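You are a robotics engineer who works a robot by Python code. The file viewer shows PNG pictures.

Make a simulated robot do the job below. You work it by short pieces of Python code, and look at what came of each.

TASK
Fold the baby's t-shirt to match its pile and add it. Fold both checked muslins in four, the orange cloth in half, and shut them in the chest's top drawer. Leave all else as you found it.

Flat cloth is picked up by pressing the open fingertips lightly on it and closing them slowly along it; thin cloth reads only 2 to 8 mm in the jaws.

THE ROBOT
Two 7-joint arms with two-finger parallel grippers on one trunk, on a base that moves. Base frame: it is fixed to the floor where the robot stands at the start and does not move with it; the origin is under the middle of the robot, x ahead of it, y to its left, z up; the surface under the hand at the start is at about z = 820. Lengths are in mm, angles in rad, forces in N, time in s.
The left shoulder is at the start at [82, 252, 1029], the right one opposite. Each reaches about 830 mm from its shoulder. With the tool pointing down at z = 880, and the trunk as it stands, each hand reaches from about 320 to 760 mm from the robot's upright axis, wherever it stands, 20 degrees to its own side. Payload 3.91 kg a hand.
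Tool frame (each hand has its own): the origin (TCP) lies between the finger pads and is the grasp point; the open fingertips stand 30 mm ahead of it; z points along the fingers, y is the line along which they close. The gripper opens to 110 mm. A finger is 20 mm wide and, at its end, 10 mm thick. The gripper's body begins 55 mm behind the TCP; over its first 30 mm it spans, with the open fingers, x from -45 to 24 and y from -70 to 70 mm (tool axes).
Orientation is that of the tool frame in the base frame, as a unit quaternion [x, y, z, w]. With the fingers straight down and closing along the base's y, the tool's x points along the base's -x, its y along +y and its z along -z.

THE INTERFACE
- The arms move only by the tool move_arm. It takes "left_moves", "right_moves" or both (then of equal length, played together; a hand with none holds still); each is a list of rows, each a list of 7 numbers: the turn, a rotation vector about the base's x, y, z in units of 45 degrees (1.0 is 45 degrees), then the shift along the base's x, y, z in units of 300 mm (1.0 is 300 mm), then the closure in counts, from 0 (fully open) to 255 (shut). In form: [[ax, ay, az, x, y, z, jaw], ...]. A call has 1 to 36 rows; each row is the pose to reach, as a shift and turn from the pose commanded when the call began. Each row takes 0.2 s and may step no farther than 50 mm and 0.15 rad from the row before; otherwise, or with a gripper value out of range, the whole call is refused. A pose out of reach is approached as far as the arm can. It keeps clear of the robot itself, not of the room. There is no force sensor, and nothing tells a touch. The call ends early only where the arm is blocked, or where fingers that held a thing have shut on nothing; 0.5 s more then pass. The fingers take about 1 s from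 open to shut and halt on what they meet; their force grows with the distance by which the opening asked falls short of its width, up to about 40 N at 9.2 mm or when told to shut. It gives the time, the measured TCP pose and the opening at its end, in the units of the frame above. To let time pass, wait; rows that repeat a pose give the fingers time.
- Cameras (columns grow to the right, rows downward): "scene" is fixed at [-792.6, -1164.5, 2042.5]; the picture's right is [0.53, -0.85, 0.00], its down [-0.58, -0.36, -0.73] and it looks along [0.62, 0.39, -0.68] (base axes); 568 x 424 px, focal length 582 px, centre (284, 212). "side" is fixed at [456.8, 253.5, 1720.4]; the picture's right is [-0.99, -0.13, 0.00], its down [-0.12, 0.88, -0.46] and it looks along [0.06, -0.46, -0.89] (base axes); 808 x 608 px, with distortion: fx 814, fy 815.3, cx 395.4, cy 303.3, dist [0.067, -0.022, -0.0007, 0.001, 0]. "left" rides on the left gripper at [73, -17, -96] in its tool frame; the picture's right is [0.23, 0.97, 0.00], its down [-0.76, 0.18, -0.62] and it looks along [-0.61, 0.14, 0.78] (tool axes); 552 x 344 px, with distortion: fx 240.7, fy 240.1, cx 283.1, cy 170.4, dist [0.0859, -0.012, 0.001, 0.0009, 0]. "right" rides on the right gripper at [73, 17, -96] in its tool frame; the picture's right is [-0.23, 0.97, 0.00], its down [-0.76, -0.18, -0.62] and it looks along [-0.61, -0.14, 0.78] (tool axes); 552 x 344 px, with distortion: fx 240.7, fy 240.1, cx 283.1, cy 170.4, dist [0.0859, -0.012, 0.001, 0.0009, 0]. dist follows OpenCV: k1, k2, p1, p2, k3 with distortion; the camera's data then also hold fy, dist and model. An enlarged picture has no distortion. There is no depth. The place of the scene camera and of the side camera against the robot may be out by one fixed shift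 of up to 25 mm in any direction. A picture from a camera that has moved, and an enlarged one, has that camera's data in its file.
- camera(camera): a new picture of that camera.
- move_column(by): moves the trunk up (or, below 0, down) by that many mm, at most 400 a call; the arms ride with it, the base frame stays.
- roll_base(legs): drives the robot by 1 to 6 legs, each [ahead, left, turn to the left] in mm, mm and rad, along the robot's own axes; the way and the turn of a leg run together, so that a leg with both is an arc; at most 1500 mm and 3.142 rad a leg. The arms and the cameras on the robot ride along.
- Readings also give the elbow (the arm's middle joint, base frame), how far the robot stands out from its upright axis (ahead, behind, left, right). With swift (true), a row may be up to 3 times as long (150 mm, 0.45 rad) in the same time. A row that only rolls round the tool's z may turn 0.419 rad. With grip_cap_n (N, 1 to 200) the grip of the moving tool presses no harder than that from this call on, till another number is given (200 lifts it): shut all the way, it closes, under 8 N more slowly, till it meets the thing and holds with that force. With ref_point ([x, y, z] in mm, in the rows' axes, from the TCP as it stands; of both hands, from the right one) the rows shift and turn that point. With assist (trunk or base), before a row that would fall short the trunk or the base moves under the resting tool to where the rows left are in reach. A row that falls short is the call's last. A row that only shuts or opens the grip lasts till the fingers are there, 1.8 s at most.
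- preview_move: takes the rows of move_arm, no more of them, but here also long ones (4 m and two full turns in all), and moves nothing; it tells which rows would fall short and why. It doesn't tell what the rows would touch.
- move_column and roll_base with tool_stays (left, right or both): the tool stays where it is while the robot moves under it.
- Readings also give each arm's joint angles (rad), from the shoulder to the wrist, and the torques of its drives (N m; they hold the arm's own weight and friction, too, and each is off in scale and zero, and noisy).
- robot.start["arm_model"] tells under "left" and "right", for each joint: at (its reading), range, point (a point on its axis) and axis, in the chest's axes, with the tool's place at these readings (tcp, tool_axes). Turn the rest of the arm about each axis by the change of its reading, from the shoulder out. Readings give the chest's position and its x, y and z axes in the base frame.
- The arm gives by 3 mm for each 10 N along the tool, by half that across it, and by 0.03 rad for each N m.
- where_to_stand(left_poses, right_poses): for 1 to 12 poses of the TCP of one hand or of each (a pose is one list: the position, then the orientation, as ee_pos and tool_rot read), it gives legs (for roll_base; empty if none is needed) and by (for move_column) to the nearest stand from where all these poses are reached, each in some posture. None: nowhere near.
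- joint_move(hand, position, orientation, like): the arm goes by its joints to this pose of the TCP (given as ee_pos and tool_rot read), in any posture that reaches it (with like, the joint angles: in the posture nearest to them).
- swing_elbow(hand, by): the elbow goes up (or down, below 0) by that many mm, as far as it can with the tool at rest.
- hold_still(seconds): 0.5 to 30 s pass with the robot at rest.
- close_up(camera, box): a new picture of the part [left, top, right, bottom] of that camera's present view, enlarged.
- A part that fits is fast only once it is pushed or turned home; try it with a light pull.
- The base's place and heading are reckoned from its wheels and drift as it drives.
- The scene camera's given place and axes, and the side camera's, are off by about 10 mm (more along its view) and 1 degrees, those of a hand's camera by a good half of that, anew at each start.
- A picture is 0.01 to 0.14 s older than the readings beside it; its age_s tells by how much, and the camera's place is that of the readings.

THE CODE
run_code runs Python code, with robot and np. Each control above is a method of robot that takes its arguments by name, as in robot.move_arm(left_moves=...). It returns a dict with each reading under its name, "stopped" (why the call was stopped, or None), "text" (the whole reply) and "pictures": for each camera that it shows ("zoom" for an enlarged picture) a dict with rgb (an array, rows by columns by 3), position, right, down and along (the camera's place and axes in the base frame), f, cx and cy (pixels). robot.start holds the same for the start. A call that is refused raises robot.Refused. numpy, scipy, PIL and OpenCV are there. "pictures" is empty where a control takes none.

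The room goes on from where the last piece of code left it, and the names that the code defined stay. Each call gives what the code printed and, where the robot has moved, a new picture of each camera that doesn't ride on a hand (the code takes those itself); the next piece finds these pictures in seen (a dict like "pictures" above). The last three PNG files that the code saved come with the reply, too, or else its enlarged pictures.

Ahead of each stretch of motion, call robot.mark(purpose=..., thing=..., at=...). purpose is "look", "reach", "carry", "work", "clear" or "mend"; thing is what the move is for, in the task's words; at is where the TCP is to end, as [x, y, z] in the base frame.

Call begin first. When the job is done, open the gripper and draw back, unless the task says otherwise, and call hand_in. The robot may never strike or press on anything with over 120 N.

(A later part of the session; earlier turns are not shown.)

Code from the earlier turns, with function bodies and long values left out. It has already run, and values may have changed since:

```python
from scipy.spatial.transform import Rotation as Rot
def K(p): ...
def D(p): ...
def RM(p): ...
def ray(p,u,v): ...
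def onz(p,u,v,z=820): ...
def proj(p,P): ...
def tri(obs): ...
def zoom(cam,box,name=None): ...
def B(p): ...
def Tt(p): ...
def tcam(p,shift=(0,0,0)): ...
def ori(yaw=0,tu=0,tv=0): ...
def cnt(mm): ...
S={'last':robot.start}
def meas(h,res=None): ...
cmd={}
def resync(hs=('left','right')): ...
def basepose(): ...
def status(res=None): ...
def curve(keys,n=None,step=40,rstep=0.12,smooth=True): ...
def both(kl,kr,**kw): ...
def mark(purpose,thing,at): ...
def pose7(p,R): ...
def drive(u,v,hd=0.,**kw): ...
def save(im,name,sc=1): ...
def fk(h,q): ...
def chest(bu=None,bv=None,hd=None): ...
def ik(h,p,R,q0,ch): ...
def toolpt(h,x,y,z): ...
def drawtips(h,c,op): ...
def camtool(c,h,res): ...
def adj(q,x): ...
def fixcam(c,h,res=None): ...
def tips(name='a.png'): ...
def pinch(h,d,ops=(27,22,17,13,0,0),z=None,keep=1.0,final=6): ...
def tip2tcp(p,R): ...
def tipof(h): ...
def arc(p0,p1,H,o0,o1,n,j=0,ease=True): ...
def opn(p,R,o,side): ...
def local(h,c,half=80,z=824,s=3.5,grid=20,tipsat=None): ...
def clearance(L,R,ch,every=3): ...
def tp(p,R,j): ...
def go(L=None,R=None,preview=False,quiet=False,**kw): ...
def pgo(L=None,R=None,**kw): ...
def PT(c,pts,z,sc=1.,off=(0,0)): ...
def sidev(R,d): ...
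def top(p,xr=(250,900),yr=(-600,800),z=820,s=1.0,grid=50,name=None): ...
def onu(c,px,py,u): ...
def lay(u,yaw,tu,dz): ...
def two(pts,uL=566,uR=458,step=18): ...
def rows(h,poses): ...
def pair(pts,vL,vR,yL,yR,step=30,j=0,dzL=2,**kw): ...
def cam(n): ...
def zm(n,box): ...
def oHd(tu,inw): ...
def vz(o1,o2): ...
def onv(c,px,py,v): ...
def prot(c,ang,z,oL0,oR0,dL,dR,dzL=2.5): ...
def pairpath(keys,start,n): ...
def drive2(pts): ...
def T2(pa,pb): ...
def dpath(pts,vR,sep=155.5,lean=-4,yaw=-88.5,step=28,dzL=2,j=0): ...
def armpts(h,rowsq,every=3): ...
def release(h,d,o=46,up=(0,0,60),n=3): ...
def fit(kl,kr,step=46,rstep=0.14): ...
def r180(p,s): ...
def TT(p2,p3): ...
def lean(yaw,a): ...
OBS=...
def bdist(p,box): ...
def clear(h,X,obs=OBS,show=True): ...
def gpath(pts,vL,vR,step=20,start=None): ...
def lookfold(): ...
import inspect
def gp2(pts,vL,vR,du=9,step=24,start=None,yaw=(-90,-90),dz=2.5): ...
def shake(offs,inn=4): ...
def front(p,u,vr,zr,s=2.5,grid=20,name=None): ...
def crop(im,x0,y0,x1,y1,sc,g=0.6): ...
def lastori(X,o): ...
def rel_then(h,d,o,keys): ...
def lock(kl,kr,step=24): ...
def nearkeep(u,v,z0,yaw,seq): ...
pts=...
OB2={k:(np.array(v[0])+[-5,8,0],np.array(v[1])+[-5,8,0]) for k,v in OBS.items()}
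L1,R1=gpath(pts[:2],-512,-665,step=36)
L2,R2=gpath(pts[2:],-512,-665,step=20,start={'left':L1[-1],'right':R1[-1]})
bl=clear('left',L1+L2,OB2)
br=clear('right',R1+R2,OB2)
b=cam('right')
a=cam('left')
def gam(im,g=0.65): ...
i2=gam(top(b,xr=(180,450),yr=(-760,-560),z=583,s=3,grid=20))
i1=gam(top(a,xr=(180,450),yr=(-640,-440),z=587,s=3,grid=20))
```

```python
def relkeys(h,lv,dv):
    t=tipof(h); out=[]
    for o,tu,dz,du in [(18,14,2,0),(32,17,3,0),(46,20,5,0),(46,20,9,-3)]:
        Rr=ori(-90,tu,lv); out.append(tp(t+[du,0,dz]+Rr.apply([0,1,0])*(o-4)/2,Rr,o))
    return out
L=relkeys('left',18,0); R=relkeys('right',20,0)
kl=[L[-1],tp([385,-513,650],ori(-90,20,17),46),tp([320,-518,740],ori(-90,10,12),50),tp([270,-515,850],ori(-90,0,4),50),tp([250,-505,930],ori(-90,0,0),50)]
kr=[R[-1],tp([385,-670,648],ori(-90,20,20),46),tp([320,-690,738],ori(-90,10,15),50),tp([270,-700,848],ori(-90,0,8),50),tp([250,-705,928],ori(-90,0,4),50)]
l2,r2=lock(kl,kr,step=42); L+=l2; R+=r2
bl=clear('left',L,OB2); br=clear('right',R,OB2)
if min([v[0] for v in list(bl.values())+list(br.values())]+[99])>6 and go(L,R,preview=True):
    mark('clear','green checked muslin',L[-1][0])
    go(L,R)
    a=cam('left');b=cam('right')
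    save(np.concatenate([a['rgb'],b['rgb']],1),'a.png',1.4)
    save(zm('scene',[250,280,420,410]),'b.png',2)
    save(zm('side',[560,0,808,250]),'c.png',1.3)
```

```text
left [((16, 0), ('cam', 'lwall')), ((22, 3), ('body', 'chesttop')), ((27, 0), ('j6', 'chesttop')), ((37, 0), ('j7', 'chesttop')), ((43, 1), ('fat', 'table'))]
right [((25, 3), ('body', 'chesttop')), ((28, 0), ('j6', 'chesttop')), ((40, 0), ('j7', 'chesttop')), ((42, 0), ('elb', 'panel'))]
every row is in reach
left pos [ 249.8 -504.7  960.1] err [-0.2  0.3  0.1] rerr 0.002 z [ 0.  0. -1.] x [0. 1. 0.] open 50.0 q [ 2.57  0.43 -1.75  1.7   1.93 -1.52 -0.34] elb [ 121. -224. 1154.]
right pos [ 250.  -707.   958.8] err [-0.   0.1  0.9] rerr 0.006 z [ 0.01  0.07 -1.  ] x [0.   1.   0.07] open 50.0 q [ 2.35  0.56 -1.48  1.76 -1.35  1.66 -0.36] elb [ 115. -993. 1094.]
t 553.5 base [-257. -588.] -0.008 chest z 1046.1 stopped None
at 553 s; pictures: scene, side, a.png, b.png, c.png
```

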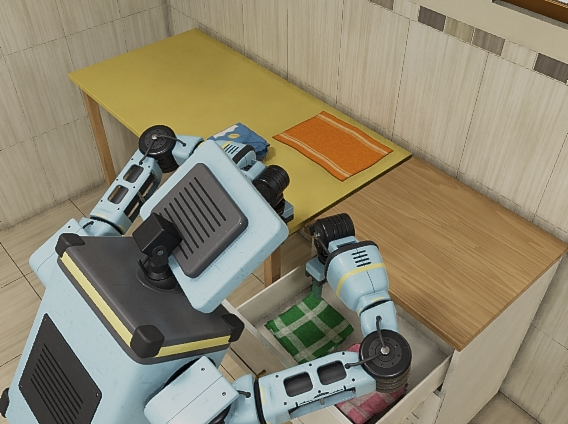

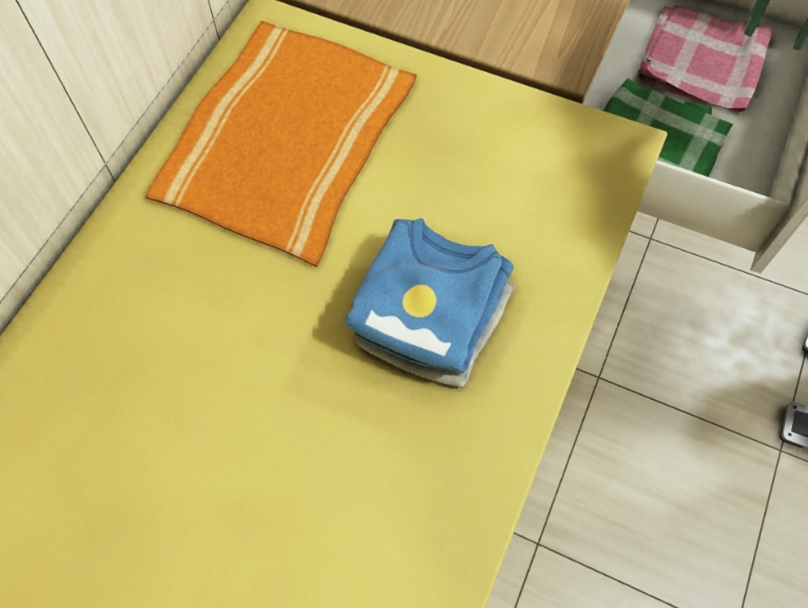

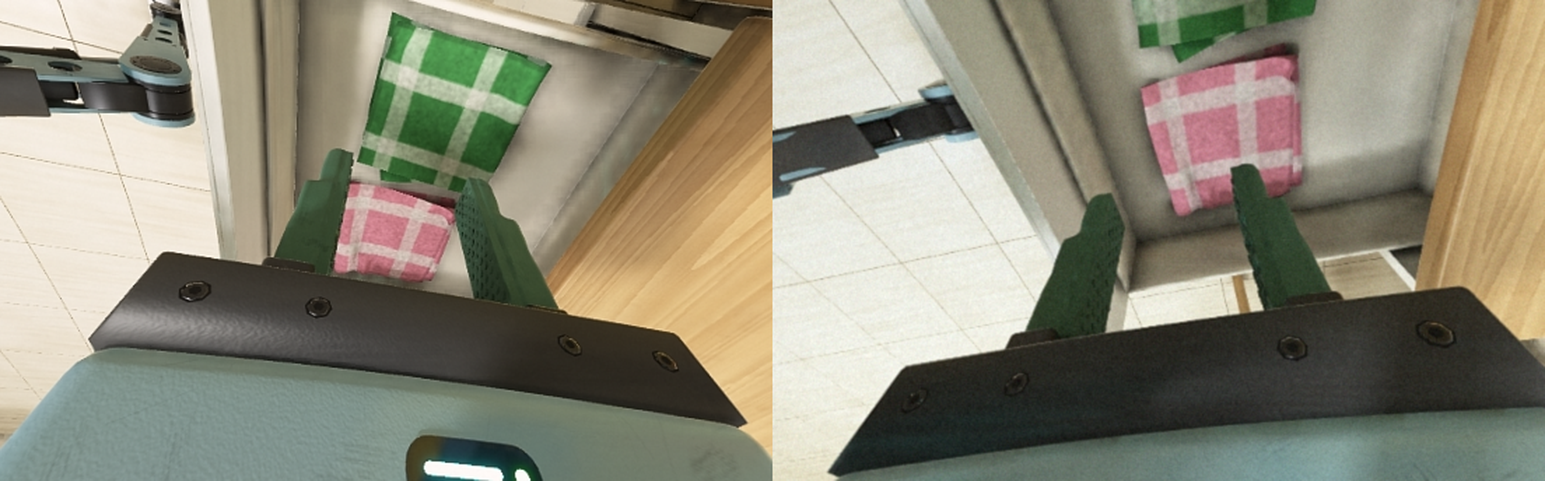

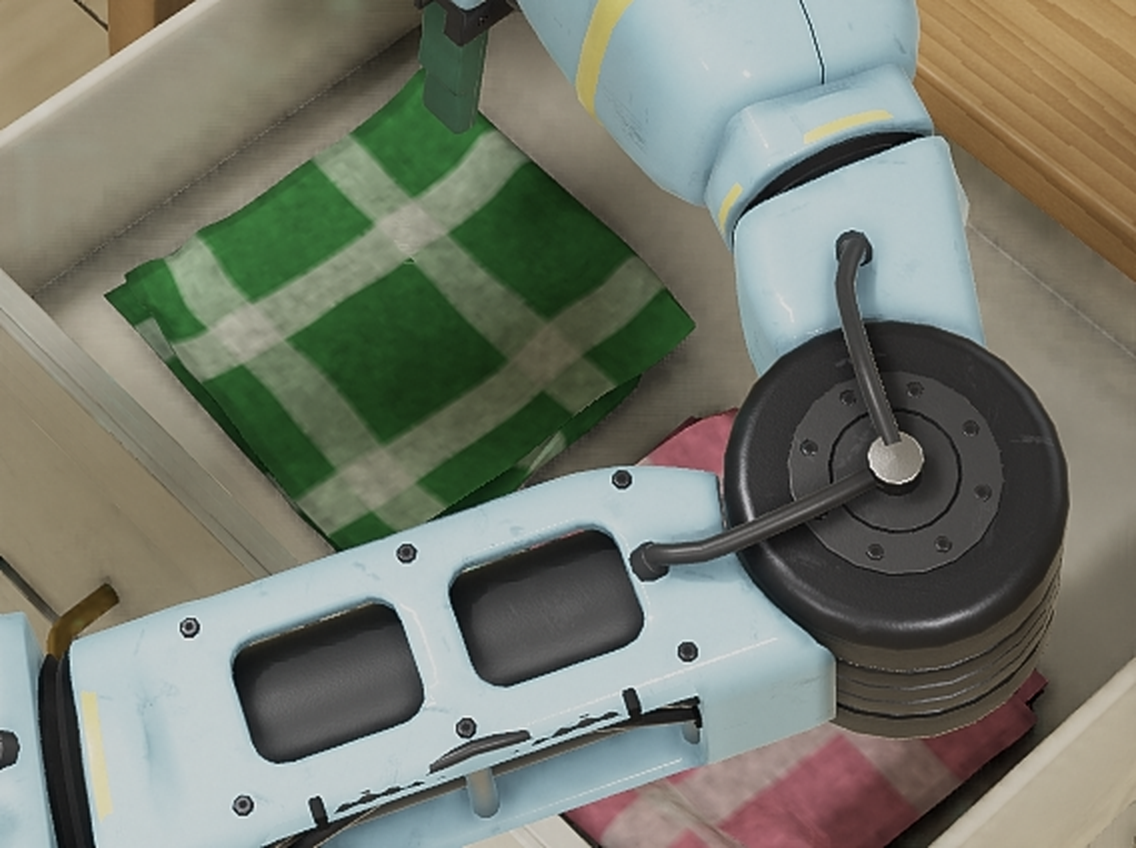

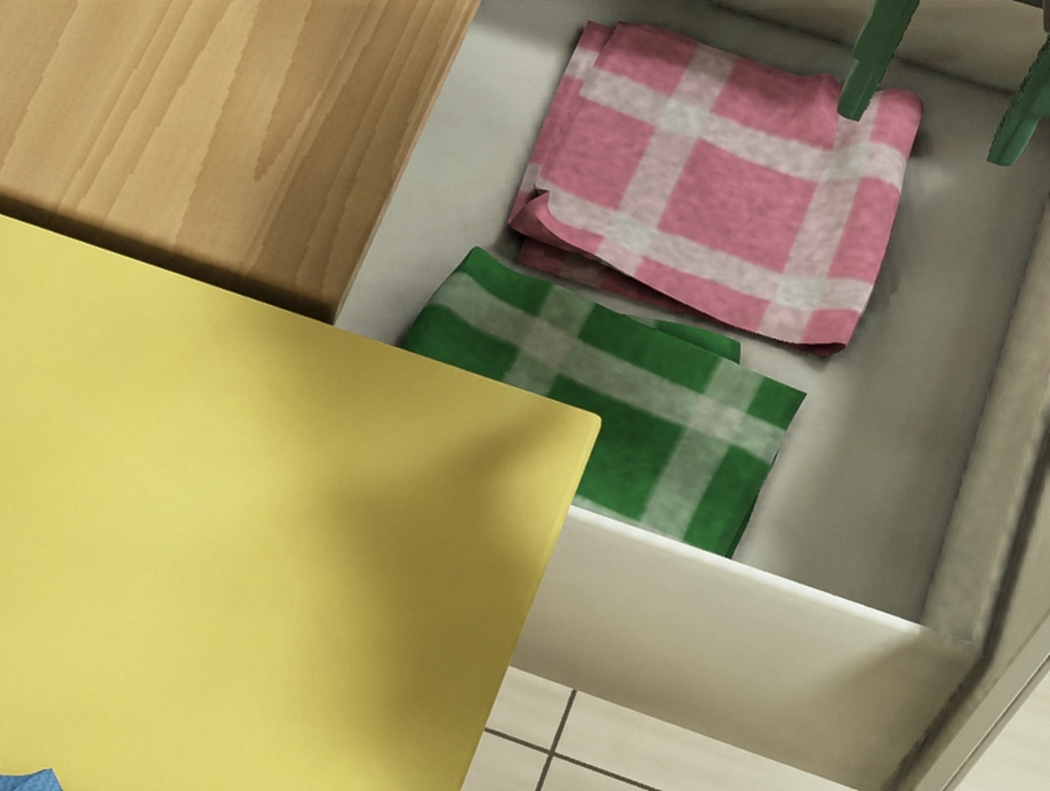

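```python
s=zm('side',[120,0,450,290]); top(s,xr=(600,980),yr=(-440,20),z=822,s=2.2,grid=20,name='a.png')
sc=zm('scene',[260,100,410,200]); top(sc,xr=(600,980),yr=(-440,20),z=822,s=2.2,grid=20,name='b.png')
print({k:v for k,v in S['last'].items() if 'out' in k or 'stand' in k})
print(S['last']['text'][:1500])
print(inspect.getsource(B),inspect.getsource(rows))
```

```text
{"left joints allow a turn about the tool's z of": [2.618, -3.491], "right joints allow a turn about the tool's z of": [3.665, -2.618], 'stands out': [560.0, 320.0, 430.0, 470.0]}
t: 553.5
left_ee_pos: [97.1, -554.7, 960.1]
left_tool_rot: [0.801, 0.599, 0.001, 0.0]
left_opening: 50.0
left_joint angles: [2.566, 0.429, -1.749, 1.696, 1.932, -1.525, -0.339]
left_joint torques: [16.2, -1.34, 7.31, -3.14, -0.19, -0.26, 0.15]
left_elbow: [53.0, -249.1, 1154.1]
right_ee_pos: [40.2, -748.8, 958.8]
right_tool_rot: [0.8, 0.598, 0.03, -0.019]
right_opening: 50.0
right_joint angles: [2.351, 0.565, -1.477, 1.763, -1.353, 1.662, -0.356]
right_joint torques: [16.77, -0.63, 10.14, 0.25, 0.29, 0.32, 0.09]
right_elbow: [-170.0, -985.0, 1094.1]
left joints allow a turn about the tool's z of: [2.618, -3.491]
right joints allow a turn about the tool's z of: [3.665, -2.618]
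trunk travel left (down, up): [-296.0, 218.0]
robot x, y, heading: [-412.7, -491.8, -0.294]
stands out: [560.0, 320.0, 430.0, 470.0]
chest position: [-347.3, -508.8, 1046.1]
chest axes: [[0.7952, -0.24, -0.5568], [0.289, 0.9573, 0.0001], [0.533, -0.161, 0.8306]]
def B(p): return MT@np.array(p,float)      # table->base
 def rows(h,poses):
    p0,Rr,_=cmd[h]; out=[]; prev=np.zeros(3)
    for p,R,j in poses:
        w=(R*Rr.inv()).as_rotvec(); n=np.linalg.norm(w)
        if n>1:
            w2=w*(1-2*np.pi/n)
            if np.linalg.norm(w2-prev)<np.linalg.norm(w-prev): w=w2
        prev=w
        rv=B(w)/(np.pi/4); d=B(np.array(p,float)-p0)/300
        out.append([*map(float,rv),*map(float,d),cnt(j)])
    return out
at 553 s; pictures: a.png, b.png
```

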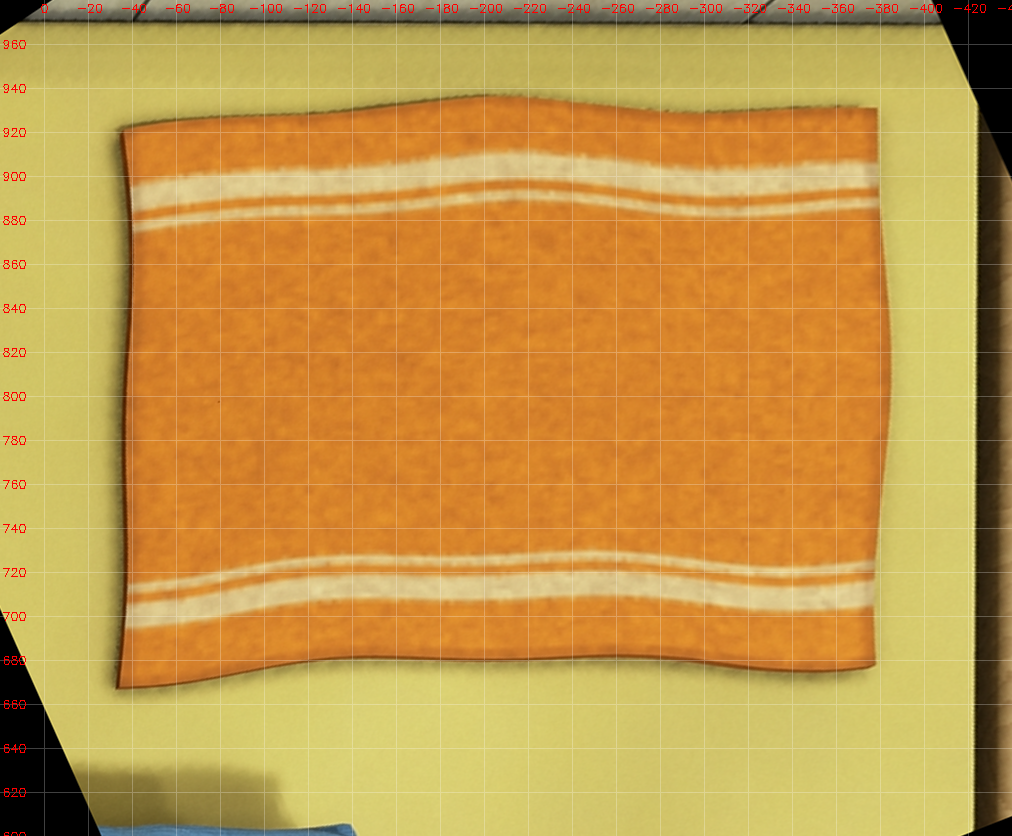

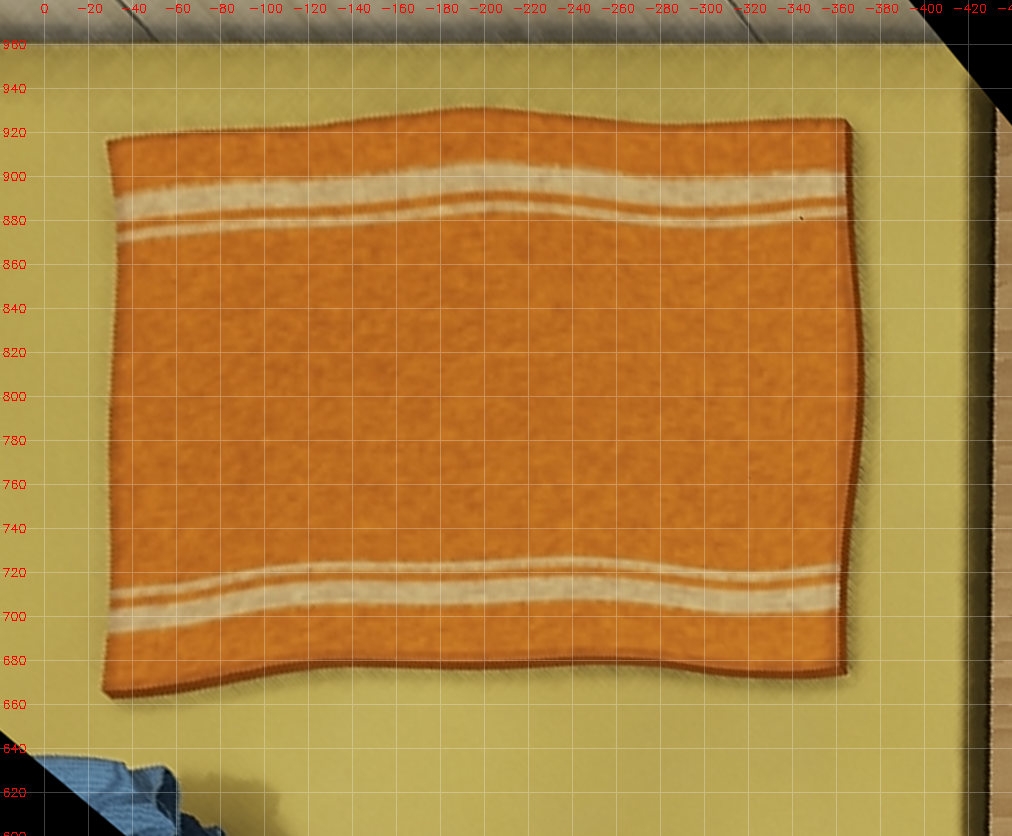

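```python
(b0,h0)=basepose(); print(b0,h0)
for bu in(110,140):
  for aL,aR in((24,24),(20,24)):
    sh=np.r_[np.array(b0)-[bu,-168],0]
    kl=[cmd['left'],tp(np.array([760,-120,930])+sh,lean(-135,12),66),tp(np.array([880,-195,880])+sh,lean(-180,aL),76),tp(np.array([898,-198,826])+sh,lean(-180,aL),76)]
    kr=[cmd['right'],tp(np.array([660,-260,930])+sh,lean(-135,12),66),tp(np.array([690,-200,880])+sh,lean(-180,aR),76),tp(np.array([708,-198,826])+sh,lean(-180,aR),76)]
    L,R=lock(kl,kr,step=40); print(bu,aL,aR,len(L),end=' '); go(L,R,preview=True)
    OBw={k:(np.array(v[0])+sh,np.array(v[1])+sh) for k,v in dict(OB2,wall=((958,-1200,0),(1100,1200,2000))).items() if k in('wall','pile','table')}
    clear('left',L,OBw); clear('right',R,OBw)
```

```text
[-257.05334882 -588.31293192] -0.007766002672929984
110 24 24 15 left hand would fall short: row 11, 12, 13, 14, 15 (row 11: the arm would meet the robot's body; short by 10.0 mm and 0.052 rad; no clear posture reaches the last pose from here; it does with the base 100.0 mm ahead and 0.0 to the left; with assist the robot looks for a place from which the rows are in reach)
left [((23, 14), ('cam', 'wall'))]
right []
110 20 24 15 left hand would fall short: row 11, 12, 13, 14, 15 (row 11: the arm would meet the robot's body; short by 23.0 mm and 0.122 rad; no clear posture reaches the last pose from here; it does with the base 100.0 mm ahead and 0.0 to the left; with assist the robot looks for a place from which the rows are in reach)
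left [((12, 14), ('cam', 'wall'))]
right []
140 24 24 15 left hand would fall short: row 14, 15 (row 14: the arm would meet the robot's body; short by 5.0 mm and 0.017 rad; no clear posture reaches the last pose from here; it does with the base 100.0 mm ahead and 0.0 to the left; it does with the tool turned by [-0.14, -0.506, 0.0] rad about the base axes; with assist the robot looks for a place from which the rows are in reach)
left [((23, 14), ('cam', 'wall'))]
right []
140 20 24 15 left hand would fall short: row 13, 14, 15 (row 13: the arm would meet the robot's body; short by 15.0 mm and 0.087 rad; no clear posture reaches the last pose from here; it does with the base 100.0 mm ahead and 0.0 to the left; it does with the tool turned by [-0.14, -0.506, 0.0] rad about the base axes; with assist the robot looks for a place from which the rows are in reach)
left [((12, 14), ('cam', 'wall'))]
right []
at 553 s; pictures: scene, side
```

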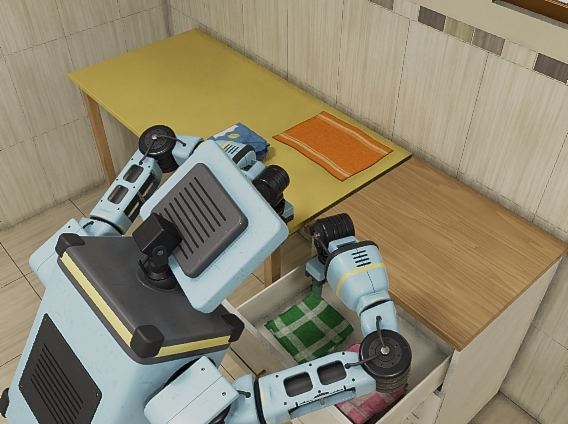

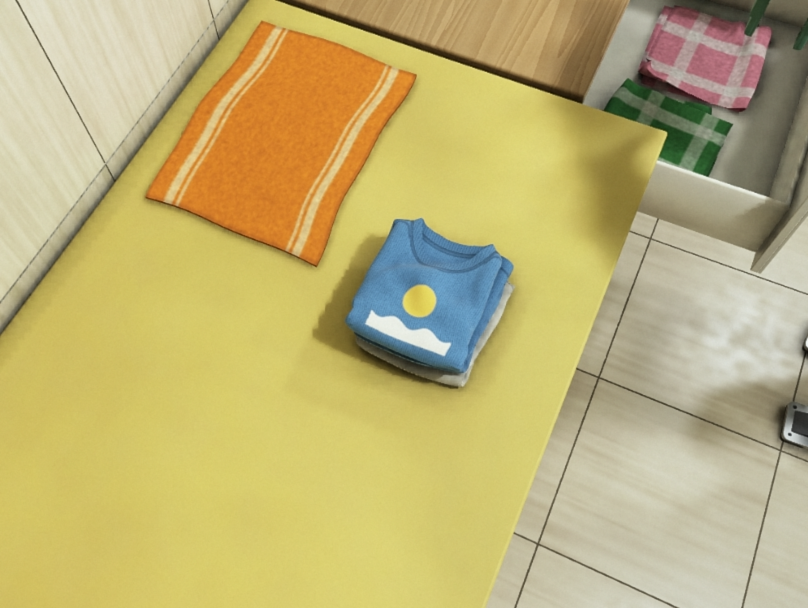

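```python
def trial(bu,bv,far,aF,aN,uF=898,uN=708):
    sh=np.r_[np.array(b0)-[bu,bv],0]
    if far=='left':
        y1,y2,sg=-135,-180,1
        kF=[(760,-120,930),(880,-195,880),(uF,-198,826)]; kN=[(660,-260,930),(690,-200,880),(uN,-198,826)]
    else:
        y1,y2,sg=-45,0,-1
        kF=[(760,-270,930),(880,-202,880),(uF,-198,826)]; kN=[(660,-110,930),(690,-195,890),(uN,-198,826)]
    def K(h,k,a): return [cmd[h]]+[tp(np.array(p)+sh,lean(y,sg*aa),o) for p,y,aa,o in zip(k,(y1,y2,y2),(a/2,a,a),(66,76,76))]
    kl,kr=(K('left',kF,aF),K('right',kN,aN)) if far=='left' else (K('left',kN,aN),K('right',kF,aF))
    L,R=lock(kl,kr,step=40); print('---',bu,bv,far,aF,aN,len(L),end=' '); go(L,R,preview=True)
    OBw={k:(np.array(v[0])+sh,np.array(v[1])+sh) for k,v in dict(OB2,wall=((958,-1200,0),(1100,1200,2000))).items() if k in('wall','pile','table')}
    clear('left',L,OBw); clear('right',R,OBw)
trial(135,-200,'left',24,24)
trial(135,-160,'right',18,18)
trial(135,-180,'right',18,18)
trial(115,-170,'right',22,22)
```

```text
--- 135 -200 left 24 24 15 every row is in reach
left [((23, 14), ('cam', 'wall'))]
right []
--- 135 -160 right 18 18 16 right hand would fall short: row 16 (row 16: the arm would meet the robot's body; short by 25.0 mm and 0.0 rad; the last pose is in reach with the trunk moved by -50.0 mm; with assist the robot looks for a place from which the rows are in reach)
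left []
right [((41, 15), ('body', 'wall'))]
--- 135 -180 right 18 18 16 right hand would fall short: row 15, 16 (row 15: the arm is stretched; short by 12.0 mm and 0.017 rad; no clear posture reaches the last pose from here; it does with the base 100.0 mm ahead and 0.0 to the left; it does with the tool turned by [0.227, -0.454, 0.122] rad about the base axes; with assist the robot looks for a place from which the rows are in reach)
left []
right [((41, 15), ('body', 'wall'))]
--- 115 -170 right 22 22 16 left hand would fall short: row 15 (row 15: the arm would meet the other arm; short by 12.0 mm and 0.017 rad; the last pose is in reach with the trunk moved by 50.0 mm; with assist the robot looks for a place from which the rows are in reach)
right hand would fall short: row 15, 16 (row 15: the arm would meet the robot's body; short by 15.0 mm and 0.017 rad; no clear posture reaches the last pose from here; it does with the base 100.0 mm ahead and 0.0 to the left; it does with the tool turned by [0.227, -0.454, 0.14] rad about the base axes; with assist the robot looks for a place from which the rows are in reach)
left []
right []
at 553 s; pictures: scene, side
```

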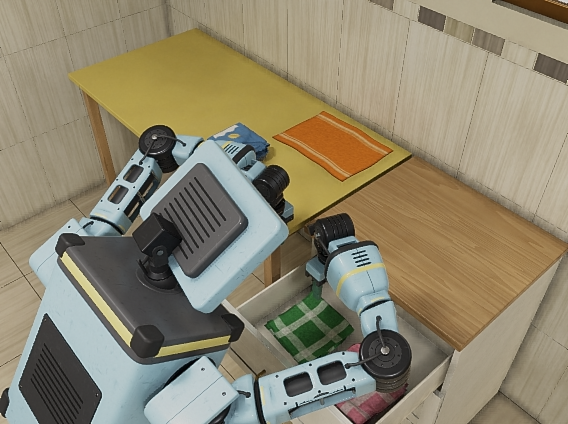

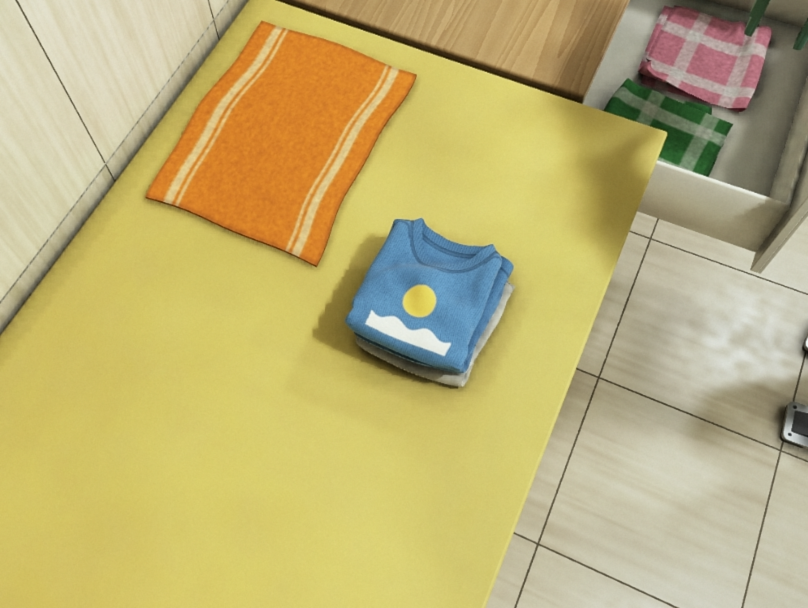

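```python
sc=cam('scene')
print('right foot',onz(sc,133,322,20),'outer edge',onz(sc,140,330,10),'left foot',onz(sc,106,289,20))
for v in(342-130,342-170,342-210):
    print(v-342,'hip',onv(sc,52,232,v),'knee',onv(sc,147,242,v),'bumper',onv(sc,95,201,v))
print('drawer panel corner',onz(sc,213,293,790))
```

```text
right foot [ 78.42481128 208.74978675  20.        ] outer edge [ 81.47292504 161.21044572  10.        ] left foot [ 82.21465364 444.12759033  20.        ]
-130 hip [-95. 212. 672.] knee [221. 212. 406.] bumper [ 72. 212. 710.]
-170 hip [-103.  172.  708.] knee [204. 172. 448.] bumper [ 59. 172. 745.]
-210 hip [-112.  132.  744.] knee [187. 132. 491.] bumper [ 46. 132. 780.]
drawer panel corner [ 100.50351838 -432.99125563  790.        ]
at 553 s; pictures: none, as the robot has not moved
```

```python
(b,h)=basepose()
def leg(b,h,u,v,turn=0.):
    d=Rot.from_euler('z',-(h+turn/2)).apply([u-b[0],v-b[1],0])[:2]; return [float(d[0]),float(d[1]),float(turn)]
legs=[leg(b,h,-200,-175),leg((-200,-175),h,140,-158,-0.066)]
mark('reach','orange cloth',[650,-110,960])
res=robot.roll_base(legs=legs); S['last']=res; resync(); status(); print(tipof('left'),tipof('right'))
a=cam('left');b_=cam('right')
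i1=top(a,xr=(560,980),yr=(-440,20),z=822,s=1.7,grid=20); i2=top(b_,xr=(560,980),yr=(-440,20),z=822,s=1.7,grid=20)
save(np.concatenate([i1,i2],1),'a.png')
```

```text
left pos [ 633.8 -111.   960.2] err [0. 0. 0.] rerr 0.000 z [-0.  0. -1.] x [0.06 1.   0.  ] open 50.0 q [ 2.57  0.43 -1.75  1.7   1.93 -1.53 -0.34] elb [ 522.  177. 1154.]
right pos [ 621.3 -312.5  957.8] err [0. 0. 0.] rerr 0.000 z [ 0.01  0.07 -1.  ] x [0.06 1.   0.07] open 50.0 q [ 2.35  0.56 -1.48  1.76 -1.35  1.66 -0.36] elb [ 470. -590. 1093.]
t 564.0 base [ 128. -159.] -0.064 chest z 1046.2 stopped stopped in leg 2: the robot was blocked (the scanner: something stands in the base's way); the commanded pose is now the measured one
[ 633.80712699 -110.87758044  930.20011997] [ 621.53808146 -310.37600538  927.87567052]
at 564 s; pictures: scene, side, a.png
```

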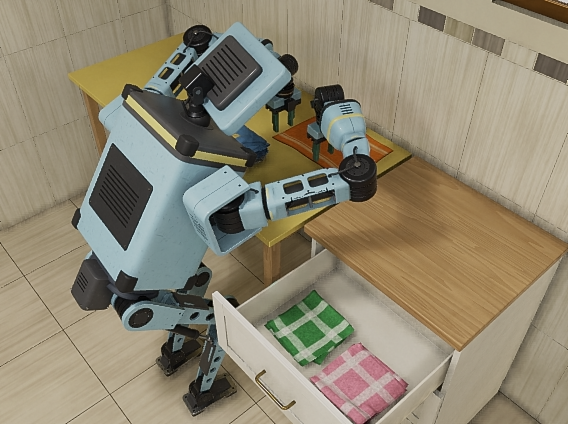

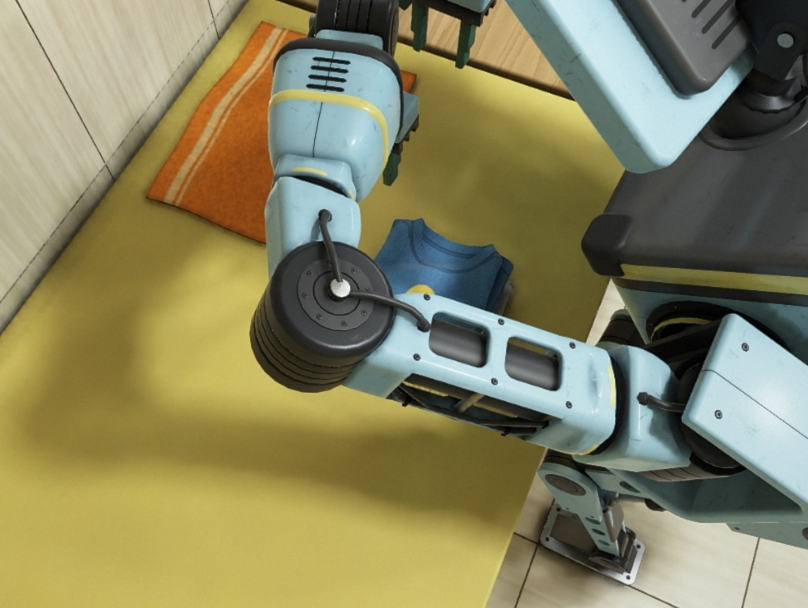

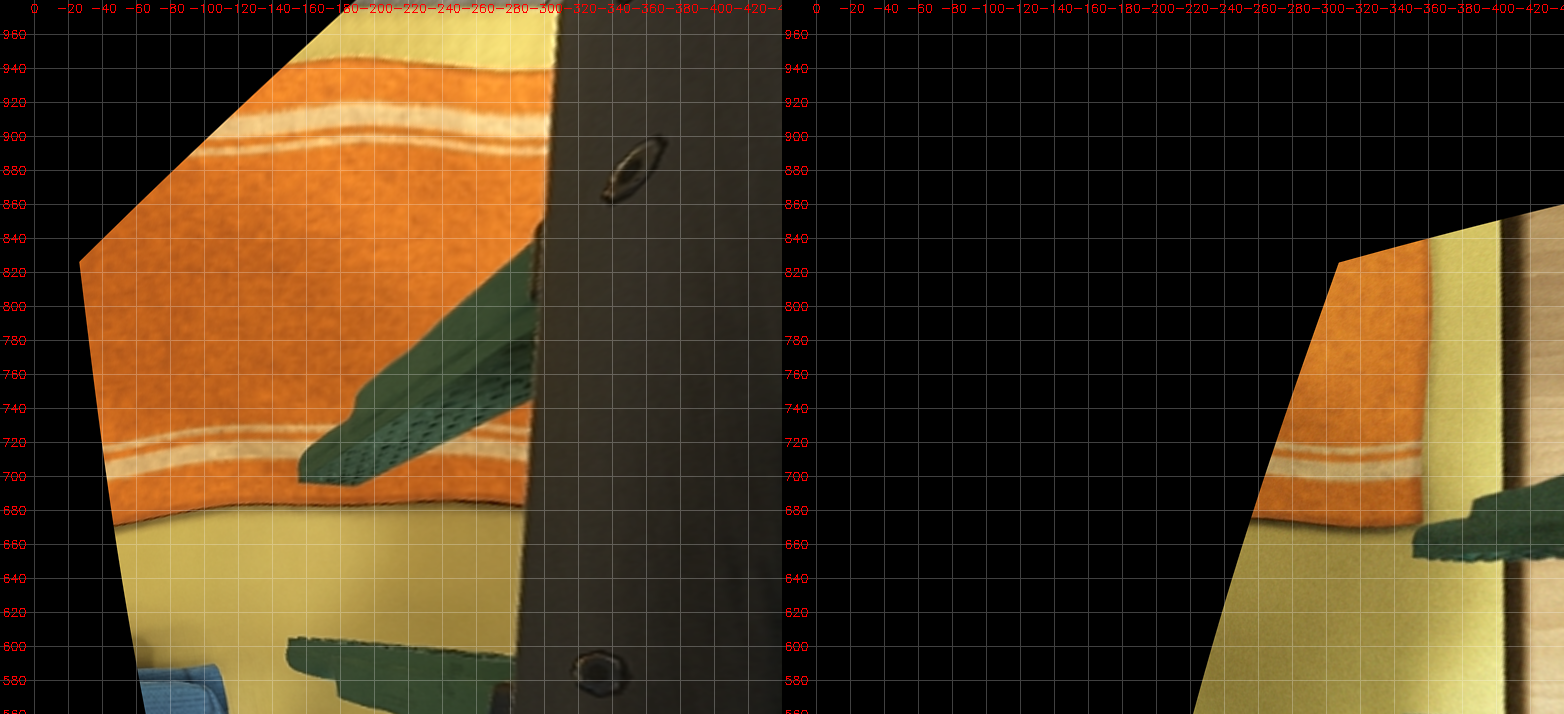

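```python
OB3=dict(OB2,wall=((962,-1200,0),(1100,1200,2000)))
oLo=lean(-180,25); oRo=lean(-180,24)
kl=[cmd['left'],tp([765,-135,925],lean(-135,12),66),tp([872,-184,885],lean(-176,24),76),tp([888,-188,862],oLo,76)]
kr=[cmd['right'],tp([655,-255,925],lean(-135,12),66),tp([680,-192,885],lean(-176,23),76),tp([691,-187,862],oRo,76)]
L,R=lock(kl,kr,step=40); print(len(L))
Lp=[tp([903,-188,828],oLo,76)]; Rp=[tp([706,-187,826],oRo,76)]
clear('left',L+Lp,OB3); clear('right',R+Rp,OB3)
if go(L+Lp,R+Rp,preview=True):
    mark('reach','orange cloth',L[-1][0])
    go(L,R)
    a=cam('left');b_=cam('right')
    save(np.concatenate([a['rgb'],b_['rgb']],1),'a.png',1.4)
    i1=top(a,xr=(760,990),yr=(-400,20),z=825,s=2.6,grid=20); i2=top(b_,xr=(620,850),yr=(-400,20),z=823,s=2.6,grid=20)
    save(np.concatenate([i1,i2],0),'b.png')
```

```text
14
left [((24, 14), ('cam', 'wall'))]
right [((44, 14), ('body', 'pile'))]
left hand would fall short: row 15 (row 15: the arm would meet the other arm; short by 19.0 mm and 0.0 rad; the last pose is in reach with the trunk moved by -50.0 mm; with assist the robot looks for a place from which the rows are in reach)
right hand would fall short: row 15 (row 15: the arm would meet the other arm; short by 21.0 mm and 0.0 rad; the last pose is in reach with the trunk moved by 50.0 mm; with assist the robot looks for a place from which the rows are in reach)
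at 564 s; pictures: scene, side
```

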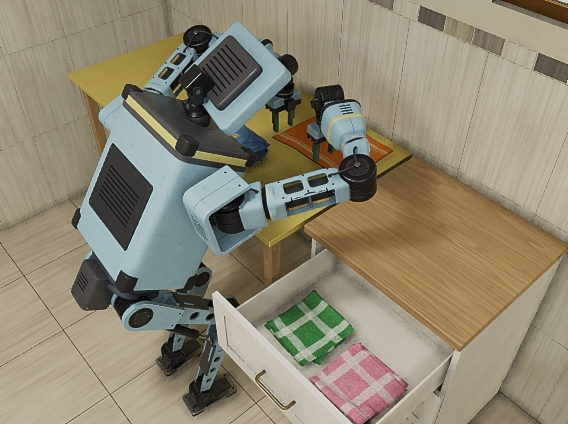

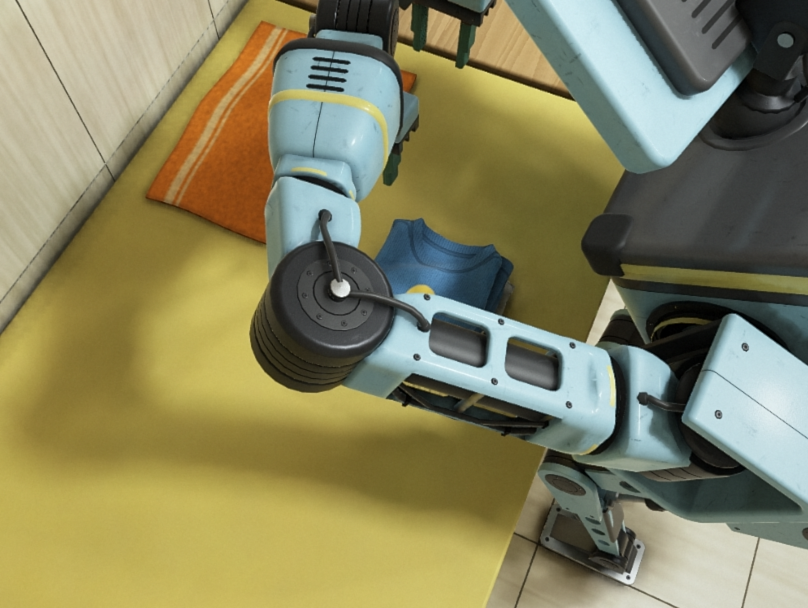

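```python
def plan(aL,aR,uF,uN):
    oL_=lean(-180,aL); oR_=lean(-180,aR)
    kl=[cmd['left'],tp([765,-135,925],lean(-135,12),66),tp([uF-31,-184,885],lean(-176,aL-1),76),tp([uF-14,-188,862],oL_,76)]
    kr=[cmd['right'],tp([650,-258,925],lean(-135,15),66),tp([uN-28,-192,885],lean(-176,aR-1),76),tp([uN-16,-187,862],oR_,76)]
    L,R=lock(kl,kr,step=40)
    Lp=[tp([uF-7,-188,845],oL_,76),tp([uF,-188,828],oL_,76)]; Rp=[tp([uN-8,-187,844],oR_,76),tp([uN,-187,826],oR_,76)]
    print('--',aL,aR,uF,uN); clear('left',L+Lp,OB3); clear('right',R+Rp,OB3); ok=go(L+Lp,R+Rp,preview=True)
    return ok,L,R,oL_,oR_
for o in[(24,29,905,704),(24,33,905,704),(22,30,903,704)]: plan(*o)
```

```text
-- 24 29 905 704
left [((20, 15), ('cam', 'wall'))]
right [((34, 14), ('body', 'pile'))]
left hand would fall short: row 15, 16 (row 15: the arm would meet the robot's body; short by 10.0 mm and 0.0 rad; the last pose is in reach with the trunk moved by -100.0 mm; with assist the robot looks for a place from which the rows are in reach)
-- 24 33 905 704
left [((20, 15), ('cam', 'wall'))]
right [((28, 14), ('body', 'pile'))]
left hand would fall short: row 15, 16 (row 15: the arm would meet the robot's body; short by 10.0 mm and 0.0 rad; the last pose is in reach with the trunk moved by -100.0 mm; with assist the robot looks for a place from which the rows are in reach)
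-- 22 30 903 704
left [((17, 15), ('cam', 'wall'))]
right [((32, 14), ('body', 'pile'))]
left hand would fall short: row 14, 15, 16 (row 14: the arm would meet the robot's body; short by 7.0 mm and 0.017 rad; no clear posture reaches the last pose from here; it does with the base 100.0 mm ahead and 0.0 to the left; it does with the tool turned by [-0.14, -0.506, 0.0] rad about the base axes; with assist the robot looks for a place from which the rows are in reach)
at 564 s; pictures: scene, side
```

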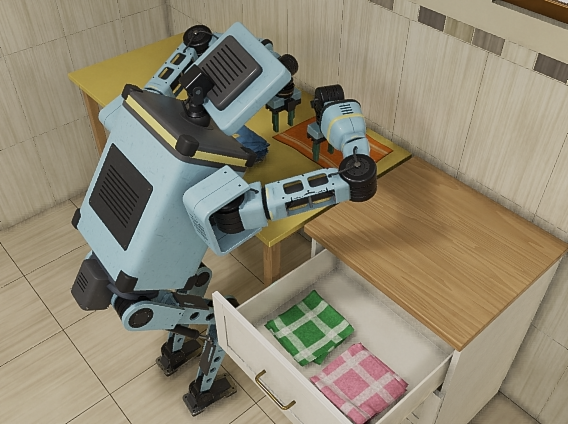

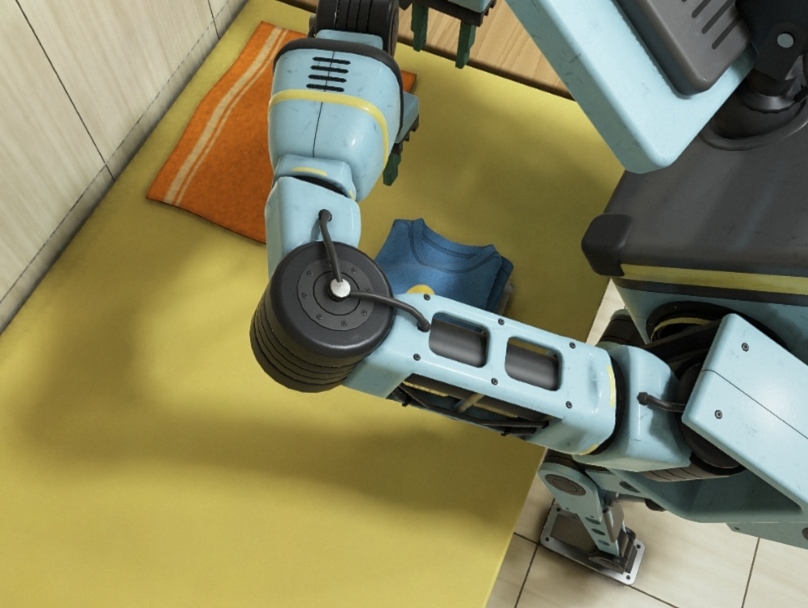

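```python
for o in[(27,33,897,703),(25,31,892,703),(28,34,902,704)]: plan(*o)
```

```text
-- 27 33 897 703
left [((35, 15), ('cam', 'wall'))]
right [((27, 14), ('body', 'pile'))]
every row is in reach
-- 25 31 892 703
left [((35, 15), ('cam', 'wall'))]
right [((30, 14), ('body', 'pile'))]
every row is in reach
-- 28 34 902 704
left [((33, 15), ('cam', 'wall'))]
right [((26, 14), ('body', 'pile'))]
every row is in reach
at 564 s; pictures: scene, side
```

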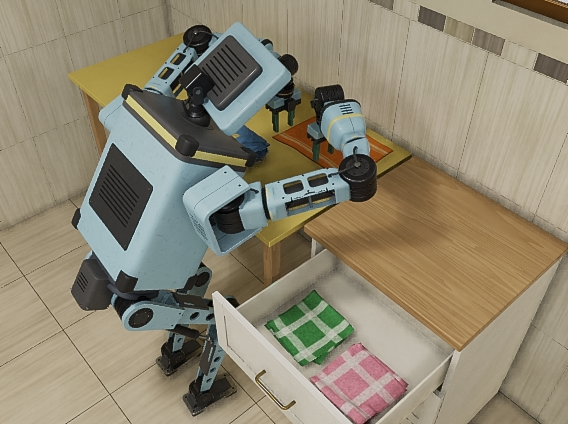

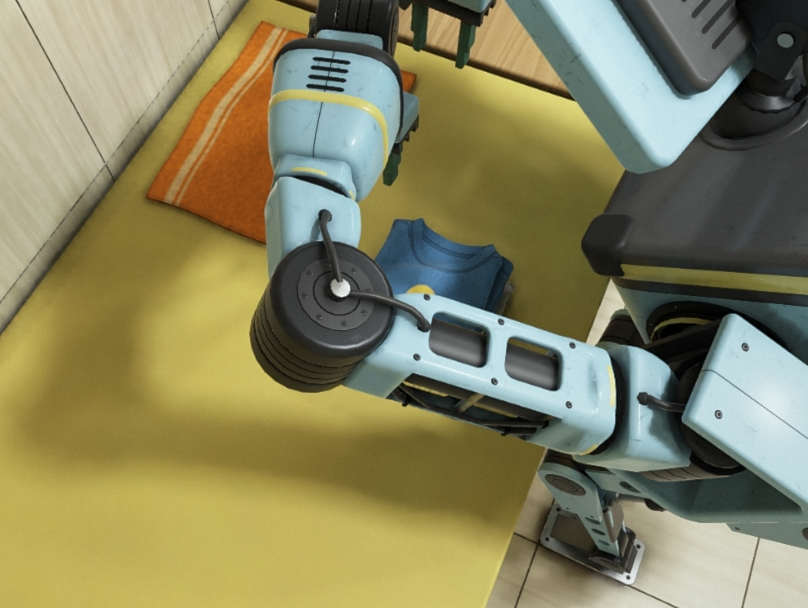

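```python
ok,L,R,oLo,oRo=plan(28,34,902,708)
if ok:
    mark('reach','orange cloth',L[-1][0])
    go(L,R)
    a=cam('left');b_=cam('right')
    save(np.concatenate([a['rgb'],b_['rgb']],1),'a.png',1.4)
    i1=top(a,xr=(760,990),yr=(-400,20),z=827,s=2.6,grid=20); i2=top(b_,xr=(620,850),yr=(-400,20),z=825,s=2.6,grid=20)
    save(np.concatenate([i1,i2],0),'b.png')
```

```text
-- 28 34 902 708
left [((33, 15), ('cam', 'wall'))]
right [((30, 14), ('body', 'pile'))]
every row is in reach
left pos [ 873.9 -187.6  888.5] err [0.  0.4 0. ] rerr 0.002 z [ 0.47  0.   -0.88] x [0.88 0.   0.47] open 74.0 q [ 2.28 -0.07 -1.8   0.67  1.46 -1.18 -2.26] elb [ 548.   10. 1066.]
right pos [ 675.  -186.6  887.2] err [-0.2  0.4  0.3] rerr 0.006 z [ 0.56 -0.   -0.83] x [0.83 0.   0.56] open 74.0 q [ 2.28  0.24 -1.68  1.8  -2.07  1.44  1.56] elb [ 514. -489. 1073.]
t 567.5 base [ 128. -159.] -0.064 chest z 1046.5 stopped None
at 567 s; pictures: scene, side, a.png, b.png
```

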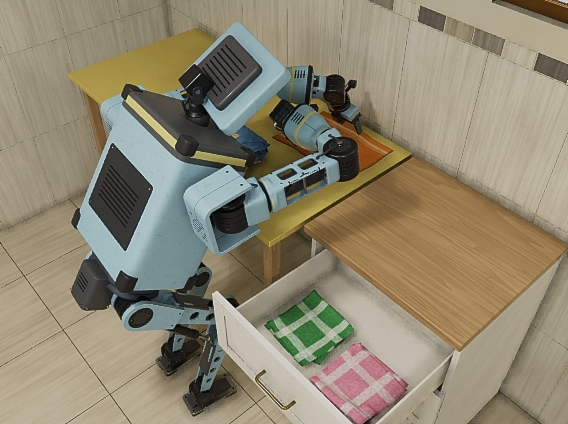

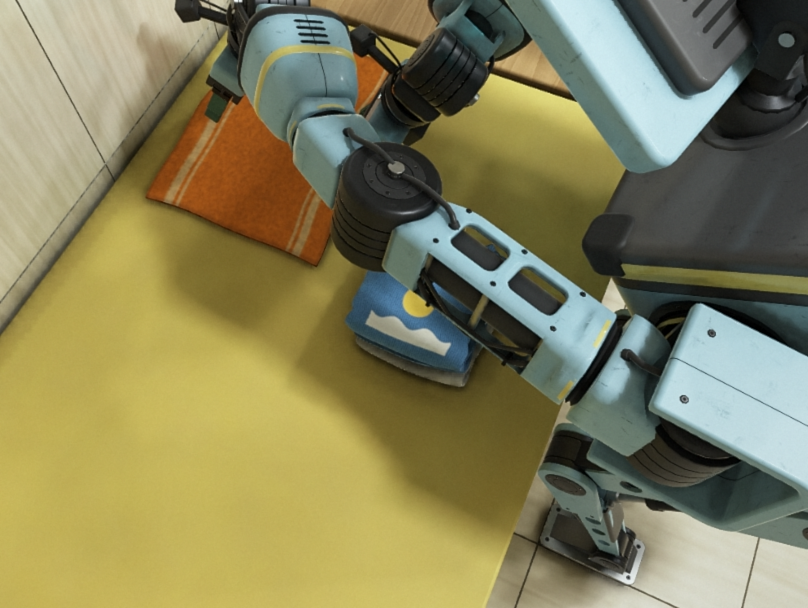

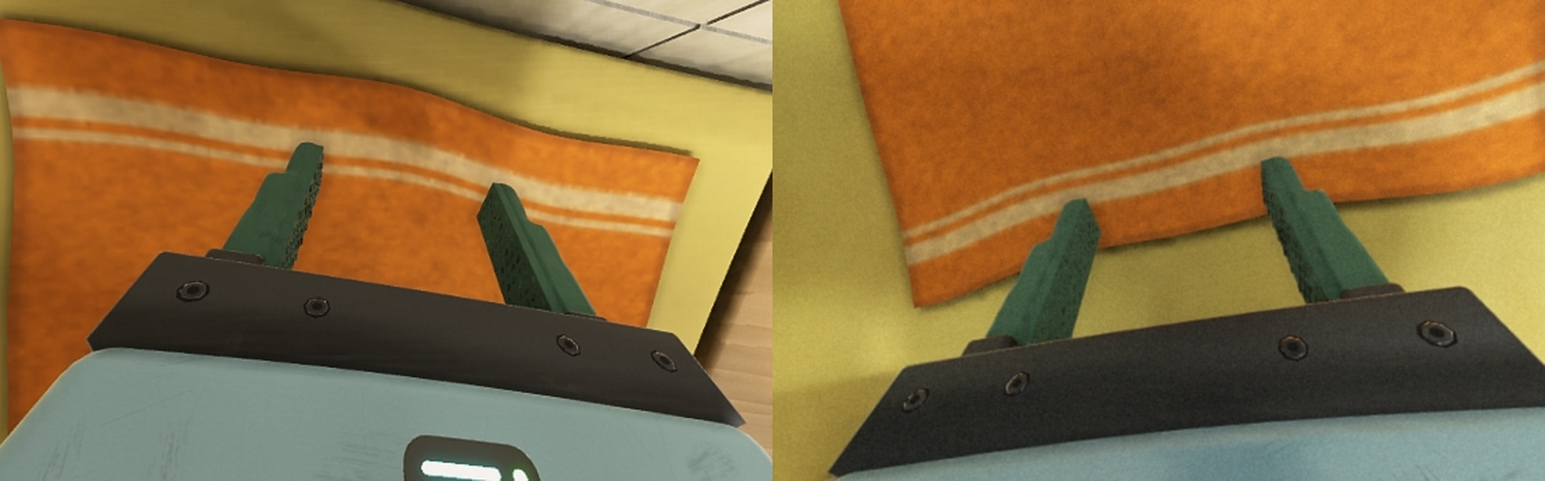

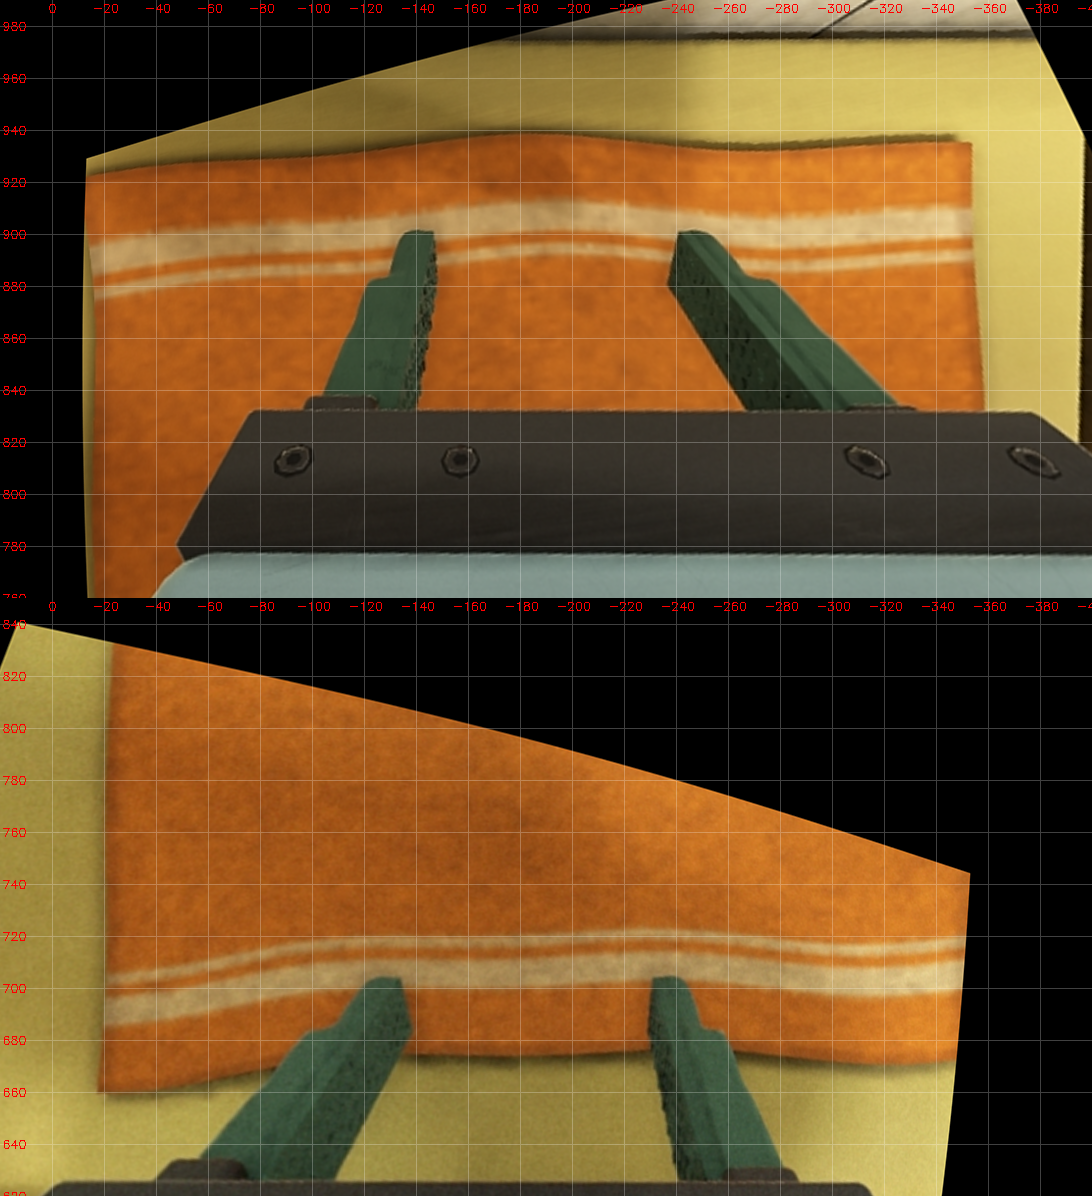

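```python
L=[tp([u,-184.5,z],oLo,76) for u,z in((895,847),(900,835),(902,829),(902,829))]
R=[tp([u,-188.5,z],oRo,76) for u,z in((700,846),(706,834),(708,827.5),(708,827.5))]
if go(L,R,preview=True):
    mark('reach','orange cloth',L[-1][0])
    go(L,R)
    e=[meas(h)[0][2]-cmd[h][0][2] for h in('left','right')]; print(e)
    if all(1.8<x<6.5 for x in e):
        ops=(68,60,52,44,36,28,21,14,0,0)
        go([(cmd['left'][0],oLo,o) for o in ops],[(cmd['right'][0],oRo,o) for o in ops])
    a=cam('left');b_=cam('right')
    save(np.concatenate([a['rgb'],b_['rgb']],1),'a.png',1.4)
    save(np.concatenate([zm('left',[220,40,370,160])['rgb'],zm('right',[210,50,360,170])['rgb']],1),'b.png',1.4)
```

```text
every row is in reach
left pos [ 886.3 -184.7  862. ] err [-1.6 -0.2  6.5] rerr 0.008 z [ 0.48  0.   -0.88] x [0.88 0.   0.48] open 74.0 q [ 2.2  -0.13 -1.79  0.51  1.44 -1.13 -2.35] elb [ 544.  -10. 1044.]
right pos [ 690.6 -188.1  855. ] err [-0.6  0.4  2.6] rerr 0.007 z [ 0.56 -0.   -0.83] x [0.83 0.   0.56] open 74.0 q [ 2.23  0.22 -1.73  1.74 -2.13  1.37  1.55] elb [ 516. -486. 1056.]
t 568.5 base [ 128. -159.] -0.064 chest z 1048.0 stopped None
[np.float64(6.51157221423216), np.float64(2.628872823348729)]
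at 568 s; pictures: scene, side, a.png, b.png
```

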